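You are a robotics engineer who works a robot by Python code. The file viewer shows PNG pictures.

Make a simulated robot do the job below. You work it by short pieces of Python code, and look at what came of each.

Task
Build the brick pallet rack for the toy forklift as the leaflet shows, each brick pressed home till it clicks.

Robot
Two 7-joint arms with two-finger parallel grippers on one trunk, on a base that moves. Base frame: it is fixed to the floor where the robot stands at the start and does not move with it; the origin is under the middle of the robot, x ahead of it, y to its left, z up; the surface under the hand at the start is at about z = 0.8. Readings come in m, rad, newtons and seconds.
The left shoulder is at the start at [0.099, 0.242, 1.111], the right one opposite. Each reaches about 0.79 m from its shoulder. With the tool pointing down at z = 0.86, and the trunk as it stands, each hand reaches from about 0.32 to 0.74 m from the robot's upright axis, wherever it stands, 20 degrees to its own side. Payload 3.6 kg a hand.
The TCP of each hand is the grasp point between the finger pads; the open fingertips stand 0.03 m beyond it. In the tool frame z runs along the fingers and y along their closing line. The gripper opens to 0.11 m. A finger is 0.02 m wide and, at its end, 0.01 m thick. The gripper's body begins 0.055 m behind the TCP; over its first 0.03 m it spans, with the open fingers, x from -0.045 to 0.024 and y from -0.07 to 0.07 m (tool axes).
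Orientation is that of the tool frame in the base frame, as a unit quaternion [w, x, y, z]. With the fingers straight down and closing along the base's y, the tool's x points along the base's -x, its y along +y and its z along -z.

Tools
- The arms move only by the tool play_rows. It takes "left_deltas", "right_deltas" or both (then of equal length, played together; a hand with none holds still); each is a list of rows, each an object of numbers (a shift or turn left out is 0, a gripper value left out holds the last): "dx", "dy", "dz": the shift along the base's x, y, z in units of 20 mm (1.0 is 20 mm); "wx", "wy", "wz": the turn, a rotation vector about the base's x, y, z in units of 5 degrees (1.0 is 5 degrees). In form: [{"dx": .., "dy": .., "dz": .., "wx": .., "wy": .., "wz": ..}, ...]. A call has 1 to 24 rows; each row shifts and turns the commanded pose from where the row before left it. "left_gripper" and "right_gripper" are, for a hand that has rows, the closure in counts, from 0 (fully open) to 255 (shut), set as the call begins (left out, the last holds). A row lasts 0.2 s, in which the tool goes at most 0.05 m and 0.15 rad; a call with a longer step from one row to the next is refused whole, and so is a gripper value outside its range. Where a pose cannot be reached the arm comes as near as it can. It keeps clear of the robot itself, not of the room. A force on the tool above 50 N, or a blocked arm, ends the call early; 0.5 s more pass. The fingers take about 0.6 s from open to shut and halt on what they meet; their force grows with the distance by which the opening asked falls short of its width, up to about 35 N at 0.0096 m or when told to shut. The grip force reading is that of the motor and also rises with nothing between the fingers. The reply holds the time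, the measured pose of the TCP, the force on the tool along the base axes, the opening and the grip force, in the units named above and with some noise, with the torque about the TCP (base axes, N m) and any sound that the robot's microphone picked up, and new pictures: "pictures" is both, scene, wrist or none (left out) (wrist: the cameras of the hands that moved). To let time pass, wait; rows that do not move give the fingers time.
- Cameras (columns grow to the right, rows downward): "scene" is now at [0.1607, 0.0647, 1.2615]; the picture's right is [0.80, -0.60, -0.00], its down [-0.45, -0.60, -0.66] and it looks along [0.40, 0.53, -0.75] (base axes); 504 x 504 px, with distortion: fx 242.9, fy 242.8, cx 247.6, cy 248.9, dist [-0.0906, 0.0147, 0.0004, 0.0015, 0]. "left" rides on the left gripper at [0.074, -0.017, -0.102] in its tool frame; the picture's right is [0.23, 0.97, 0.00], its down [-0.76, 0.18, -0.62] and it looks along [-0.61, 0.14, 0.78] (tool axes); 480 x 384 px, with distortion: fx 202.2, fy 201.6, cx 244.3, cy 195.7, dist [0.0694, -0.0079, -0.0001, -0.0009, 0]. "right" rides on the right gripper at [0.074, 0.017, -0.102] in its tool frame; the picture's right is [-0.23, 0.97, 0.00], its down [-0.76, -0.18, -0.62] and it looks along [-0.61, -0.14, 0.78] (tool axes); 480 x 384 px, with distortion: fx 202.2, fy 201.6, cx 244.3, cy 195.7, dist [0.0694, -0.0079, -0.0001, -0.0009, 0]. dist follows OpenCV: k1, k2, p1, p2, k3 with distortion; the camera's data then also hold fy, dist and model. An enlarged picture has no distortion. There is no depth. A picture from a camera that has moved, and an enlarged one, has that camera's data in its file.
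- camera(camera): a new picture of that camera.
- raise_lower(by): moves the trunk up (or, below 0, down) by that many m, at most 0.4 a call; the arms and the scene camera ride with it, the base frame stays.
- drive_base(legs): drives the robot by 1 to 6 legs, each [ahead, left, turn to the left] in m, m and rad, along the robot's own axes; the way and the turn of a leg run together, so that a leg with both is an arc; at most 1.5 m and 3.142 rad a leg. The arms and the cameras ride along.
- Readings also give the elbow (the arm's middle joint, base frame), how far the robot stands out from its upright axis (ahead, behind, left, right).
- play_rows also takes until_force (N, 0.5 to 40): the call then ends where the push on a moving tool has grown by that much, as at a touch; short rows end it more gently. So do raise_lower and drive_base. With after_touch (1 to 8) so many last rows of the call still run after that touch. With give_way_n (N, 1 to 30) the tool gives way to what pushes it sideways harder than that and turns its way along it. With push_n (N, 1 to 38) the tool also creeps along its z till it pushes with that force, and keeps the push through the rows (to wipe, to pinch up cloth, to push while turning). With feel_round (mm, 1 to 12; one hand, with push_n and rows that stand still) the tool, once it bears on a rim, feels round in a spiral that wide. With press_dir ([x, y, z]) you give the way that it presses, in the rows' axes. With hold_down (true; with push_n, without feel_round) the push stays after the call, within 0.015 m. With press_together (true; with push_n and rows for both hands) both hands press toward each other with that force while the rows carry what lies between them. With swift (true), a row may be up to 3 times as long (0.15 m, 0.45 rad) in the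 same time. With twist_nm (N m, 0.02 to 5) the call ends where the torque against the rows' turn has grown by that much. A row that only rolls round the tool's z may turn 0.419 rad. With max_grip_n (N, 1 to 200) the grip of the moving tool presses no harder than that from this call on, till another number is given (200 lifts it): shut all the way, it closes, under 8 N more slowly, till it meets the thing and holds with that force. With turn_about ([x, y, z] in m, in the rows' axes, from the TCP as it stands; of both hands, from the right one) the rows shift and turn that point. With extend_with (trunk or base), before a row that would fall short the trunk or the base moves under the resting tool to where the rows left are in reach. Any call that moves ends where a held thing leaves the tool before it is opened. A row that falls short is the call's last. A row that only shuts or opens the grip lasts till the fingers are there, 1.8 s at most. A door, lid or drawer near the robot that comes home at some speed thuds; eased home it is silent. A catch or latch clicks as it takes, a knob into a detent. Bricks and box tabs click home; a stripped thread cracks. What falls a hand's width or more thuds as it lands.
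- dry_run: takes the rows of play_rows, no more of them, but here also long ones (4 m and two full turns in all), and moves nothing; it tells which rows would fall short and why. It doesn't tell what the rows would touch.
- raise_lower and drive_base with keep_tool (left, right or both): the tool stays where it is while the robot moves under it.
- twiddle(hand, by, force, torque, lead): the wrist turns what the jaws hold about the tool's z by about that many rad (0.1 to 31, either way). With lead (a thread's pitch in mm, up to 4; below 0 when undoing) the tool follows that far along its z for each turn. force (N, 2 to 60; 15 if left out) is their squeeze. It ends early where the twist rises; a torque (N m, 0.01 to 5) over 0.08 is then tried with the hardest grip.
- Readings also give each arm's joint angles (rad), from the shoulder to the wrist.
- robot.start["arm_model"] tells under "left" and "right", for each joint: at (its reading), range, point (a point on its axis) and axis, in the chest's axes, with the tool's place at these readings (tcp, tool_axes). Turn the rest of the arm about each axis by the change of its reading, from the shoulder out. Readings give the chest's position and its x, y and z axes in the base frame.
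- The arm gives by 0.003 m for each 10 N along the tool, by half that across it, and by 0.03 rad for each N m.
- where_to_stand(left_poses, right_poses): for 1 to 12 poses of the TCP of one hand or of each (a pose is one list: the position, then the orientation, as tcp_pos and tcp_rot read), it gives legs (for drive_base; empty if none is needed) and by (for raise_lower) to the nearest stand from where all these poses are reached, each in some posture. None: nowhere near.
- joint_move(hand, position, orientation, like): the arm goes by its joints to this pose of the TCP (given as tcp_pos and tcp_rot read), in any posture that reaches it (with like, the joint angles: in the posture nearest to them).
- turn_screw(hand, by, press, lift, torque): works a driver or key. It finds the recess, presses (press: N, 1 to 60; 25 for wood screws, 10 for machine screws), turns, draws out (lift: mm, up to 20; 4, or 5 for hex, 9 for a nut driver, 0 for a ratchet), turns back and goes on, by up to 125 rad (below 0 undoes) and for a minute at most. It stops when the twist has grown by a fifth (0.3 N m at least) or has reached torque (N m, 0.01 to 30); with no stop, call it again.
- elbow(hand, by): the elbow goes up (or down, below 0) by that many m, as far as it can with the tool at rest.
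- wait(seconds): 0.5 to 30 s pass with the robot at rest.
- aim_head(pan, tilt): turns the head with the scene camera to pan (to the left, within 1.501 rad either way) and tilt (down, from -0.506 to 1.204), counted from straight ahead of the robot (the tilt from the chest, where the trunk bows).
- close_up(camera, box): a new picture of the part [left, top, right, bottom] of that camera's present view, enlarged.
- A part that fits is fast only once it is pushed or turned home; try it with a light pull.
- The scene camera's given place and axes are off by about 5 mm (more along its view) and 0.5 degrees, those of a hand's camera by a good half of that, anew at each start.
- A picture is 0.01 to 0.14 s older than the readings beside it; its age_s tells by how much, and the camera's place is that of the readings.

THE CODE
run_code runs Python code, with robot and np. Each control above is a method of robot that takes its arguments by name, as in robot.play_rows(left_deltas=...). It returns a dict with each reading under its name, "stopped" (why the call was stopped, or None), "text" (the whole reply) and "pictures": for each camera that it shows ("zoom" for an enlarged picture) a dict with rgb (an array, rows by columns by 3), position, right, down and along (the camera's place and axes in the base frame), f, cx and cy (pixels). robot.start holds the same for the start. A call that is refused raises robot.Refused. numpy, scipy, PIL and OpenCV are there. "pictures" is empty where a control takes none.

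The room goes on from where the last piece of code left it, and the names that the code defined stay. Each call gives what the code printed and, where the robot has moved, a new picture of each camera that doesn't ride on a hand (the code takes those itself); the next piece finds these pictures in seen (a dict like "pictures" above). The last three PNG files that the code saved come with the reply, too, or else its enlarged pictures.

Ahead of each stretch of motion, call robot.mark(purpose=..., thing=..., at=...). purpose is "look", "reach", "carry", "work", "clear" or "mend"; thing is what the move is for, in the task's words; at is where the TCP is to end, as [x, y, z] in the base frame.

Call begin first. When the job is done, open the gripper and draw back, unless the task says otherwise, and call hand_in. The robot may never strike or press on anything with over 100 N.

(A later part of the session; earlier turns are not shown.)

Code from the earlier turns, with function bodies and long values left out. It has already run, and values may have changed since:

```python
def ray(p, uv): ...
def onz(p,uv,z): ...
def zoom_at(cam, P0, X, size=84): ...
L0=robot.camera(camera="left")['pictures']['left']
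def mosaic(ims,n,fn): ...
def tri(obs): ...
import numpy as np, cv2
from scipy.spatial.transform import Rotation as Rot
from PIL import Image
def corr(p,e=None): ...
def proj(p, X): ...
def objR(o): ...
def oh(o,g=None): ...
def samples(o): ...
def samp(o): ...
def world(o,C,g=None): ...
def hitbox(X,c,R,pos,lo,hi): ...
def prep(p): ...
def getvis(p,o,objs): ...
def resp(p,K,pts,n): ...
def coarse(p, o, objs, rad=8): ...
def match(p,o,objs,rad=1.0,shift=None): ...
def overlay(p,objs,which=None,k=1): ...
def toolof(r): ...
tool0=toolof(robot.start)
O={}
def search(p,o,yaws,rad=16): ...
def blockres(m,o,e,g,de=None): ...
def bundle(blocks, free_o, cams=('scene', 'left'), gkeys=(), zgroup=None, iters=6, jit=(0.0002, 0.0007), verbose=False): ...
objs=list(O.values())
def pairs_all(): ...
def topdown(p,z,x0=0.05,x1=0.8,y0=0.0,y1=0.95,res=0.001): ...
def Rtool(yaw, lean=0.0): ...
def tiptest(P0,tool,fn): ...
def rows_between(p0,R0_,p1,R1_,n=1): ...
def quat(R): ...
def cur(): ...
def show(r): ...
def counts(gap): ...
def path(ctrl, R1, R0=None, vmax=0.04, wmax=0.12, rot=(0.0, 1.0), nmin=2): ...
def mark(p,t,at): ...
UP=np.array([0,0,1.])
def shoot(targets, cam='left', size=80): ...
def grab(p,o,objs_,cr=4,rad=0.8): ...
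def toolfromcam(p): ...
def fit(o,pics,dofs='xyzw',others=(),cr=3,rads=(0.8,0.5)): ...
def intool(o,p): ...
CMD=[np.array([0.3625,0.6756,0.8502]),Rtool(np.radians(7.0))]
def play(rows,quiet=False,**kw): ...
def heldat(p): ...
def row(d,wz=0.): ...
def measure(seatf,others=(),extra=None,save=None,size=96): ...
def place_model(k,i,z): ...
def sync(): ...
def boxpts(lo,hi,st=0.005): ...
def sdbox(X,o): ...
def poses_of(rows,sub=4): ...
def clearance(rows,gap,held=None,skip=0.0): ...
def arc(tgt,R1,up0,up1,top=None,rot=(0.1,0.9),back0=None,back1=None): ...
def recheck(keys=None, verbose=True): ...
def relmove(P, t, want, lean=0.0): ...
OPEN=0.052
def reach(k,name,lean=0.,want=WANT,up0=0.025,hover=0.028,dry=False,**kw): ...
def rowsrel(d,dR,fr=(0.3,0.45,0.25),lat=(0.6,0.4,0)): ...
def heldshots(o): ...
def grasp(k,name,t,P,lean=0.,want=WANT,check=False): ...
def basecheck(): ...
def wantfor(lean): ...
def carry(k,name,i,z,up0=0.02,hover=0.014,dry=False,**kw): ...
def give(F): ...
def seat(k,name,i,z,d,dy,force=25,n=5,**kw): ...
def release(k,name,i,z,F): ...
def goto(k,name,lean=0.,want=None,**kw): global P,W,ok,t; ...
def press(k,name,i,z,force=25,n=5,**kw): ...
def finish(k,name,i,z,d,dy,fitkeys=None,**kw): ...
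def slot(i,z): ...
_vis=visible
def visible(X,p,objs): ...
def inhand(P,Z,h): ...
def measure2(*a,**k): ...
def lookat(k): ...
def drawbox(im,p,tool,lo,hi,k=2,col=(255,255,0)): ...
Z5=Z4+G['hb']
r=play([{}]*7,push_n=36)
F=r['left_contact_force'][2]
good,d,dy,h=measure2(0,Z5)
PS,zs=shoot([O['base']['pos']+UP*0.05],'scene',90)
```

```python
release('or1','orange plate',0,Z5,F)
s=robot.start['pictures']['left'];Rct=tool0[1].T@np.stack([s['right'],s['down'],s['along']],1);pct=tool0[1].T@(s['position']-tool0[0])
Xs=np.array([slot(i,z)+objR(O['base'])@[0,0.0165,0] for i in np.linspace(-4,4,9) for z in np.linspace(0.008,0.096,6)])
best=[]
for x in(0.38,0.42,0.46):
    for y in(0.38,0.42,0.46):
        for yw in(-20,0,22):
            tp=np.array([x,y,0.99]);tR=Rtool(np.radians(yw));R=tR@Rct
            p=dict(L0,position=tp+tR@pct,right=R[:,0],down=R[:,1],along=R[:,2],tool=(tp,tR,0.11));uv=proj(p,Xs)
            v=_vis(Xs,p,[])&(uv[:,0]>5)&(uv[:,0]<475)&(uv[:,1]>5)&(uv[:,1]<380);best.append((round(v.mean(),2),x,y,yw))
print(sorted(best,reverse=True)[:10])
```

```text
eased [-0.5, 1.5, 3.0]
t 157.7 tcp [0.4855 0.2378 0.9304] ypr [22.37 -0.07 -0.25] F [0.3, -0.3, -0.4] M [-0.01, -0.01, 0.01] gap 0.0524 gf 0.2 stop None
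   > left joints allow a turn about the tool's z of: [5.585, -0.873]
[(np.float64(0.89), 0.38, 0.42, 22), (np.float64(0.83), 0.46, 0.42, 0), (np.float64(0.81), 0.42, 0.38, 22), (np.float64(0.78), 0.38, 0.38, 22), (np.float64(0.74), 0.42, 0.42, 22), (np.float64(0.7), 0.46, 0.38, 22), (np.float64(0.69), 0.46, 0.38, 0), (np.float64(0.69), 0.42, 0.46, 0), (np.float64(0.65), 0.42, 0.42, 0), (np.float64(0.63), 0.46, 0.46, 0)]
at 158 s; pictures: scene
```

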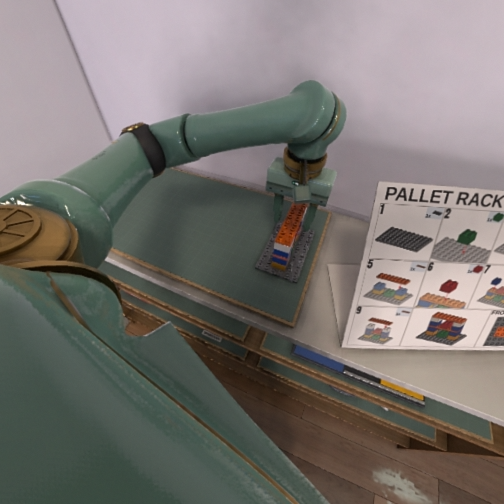

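```python
tgt=np.array([0.38,0.42,0.99]);p0=CMD[0]
rows,Q=path([p0,p0+UP*0.035,p0+UP*0.058+(tgt-p0)*[.12,.12,0],tgt-(tgt-p0)*[.3,.3,0],tgt],Rtool(np.radians(22)),CMD[1])
c=clearance(rows,OPEN);dr=robot.dry_run(left_deltas=rows)['text'];print(len(rows),c,dr)
if 'every row' in dr and min(c.values())>4:
    mark('clear','pallet rack',tgt);r=play(rows,left_gripper=0)
    P,Z=shoot([(O['base']['pos']+UP*0.05,125)])
    PS,zs=shoot([O['base']['pos']+UP*0.05],'scene',90)
    Image.fromarray(cv2.resize((255*(Z[0]['rgb']/255.)**0.7).astype(np.uint8),None,fx=2.5,fy=2.5,interpolation=cv2.INTER_CUBIC)[::-1,::-1]).save('a.png')
    mosaic([zs[0]['rgb'],overlay(zs[0],objs),overlay(Z[0],objs)],3,'b.png')
```

```text
12 {'fing-or1': 9.3, 'fing-red': 16.7, 'body-leaflet': 33.9} every row is in reach
t 160.4 tcp [0.379  0.4203 0.9893] ypr [21.79  0.09  0.13] F [-0.3, -0.1, 0.2] M [-0.01, -0.01, 0.0] gap 0.1098 gf 0.1 stop None
   > left joints allow a turn about the tool's z of: [4.712, -1.222]
at 160 s; pictures: scene, a.png, b.png
```

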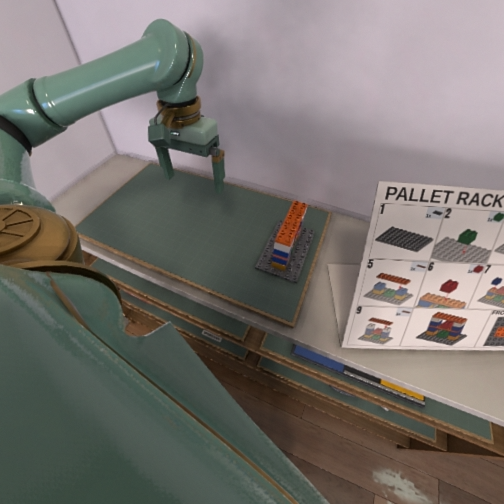

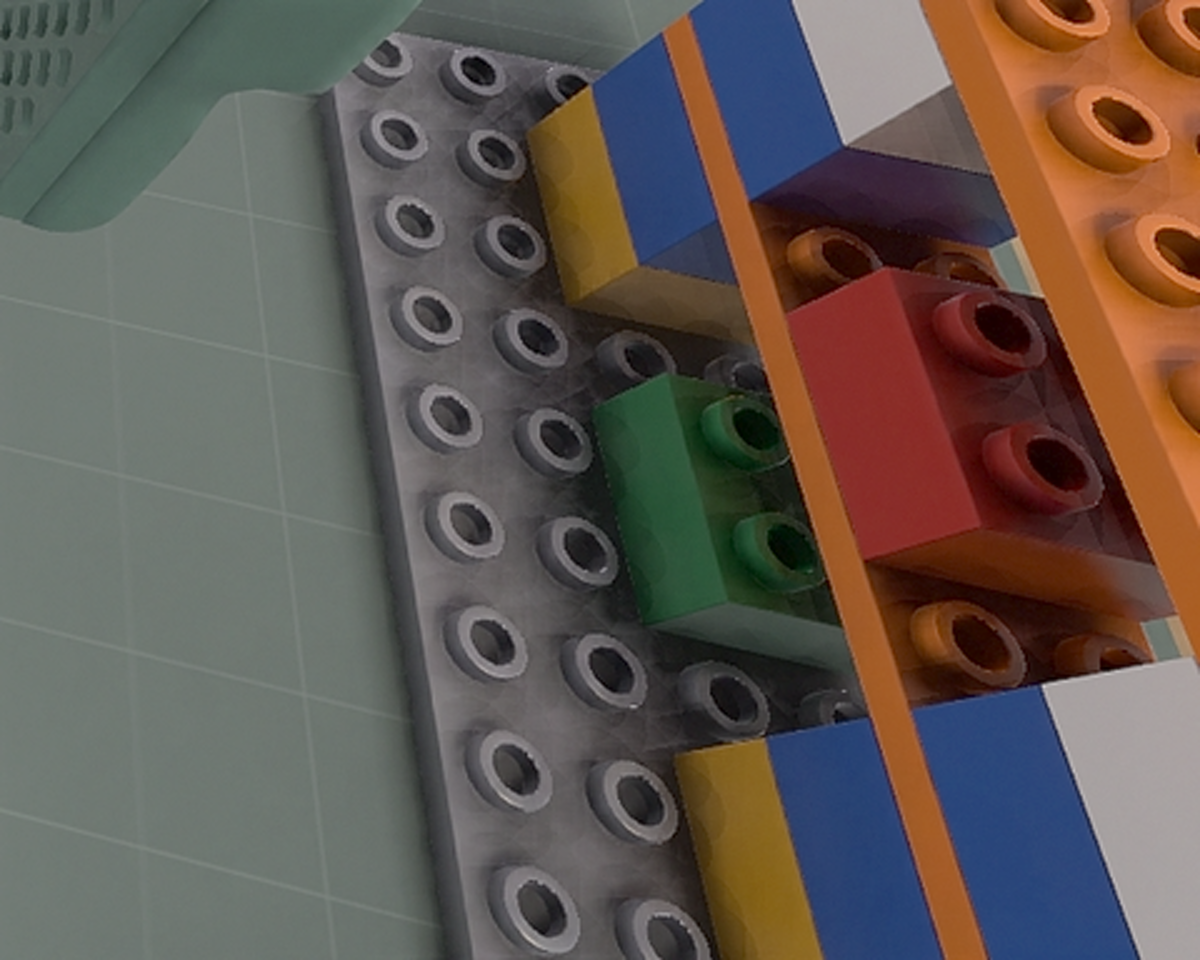

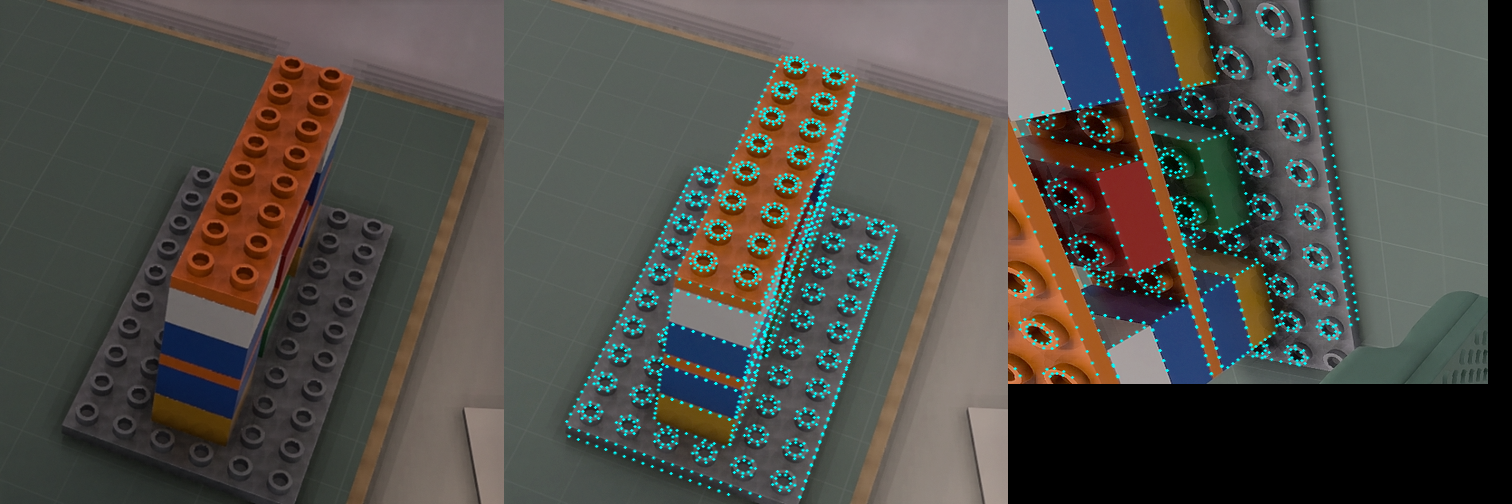

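Request:
hand_in()

```text
Handed in.
```

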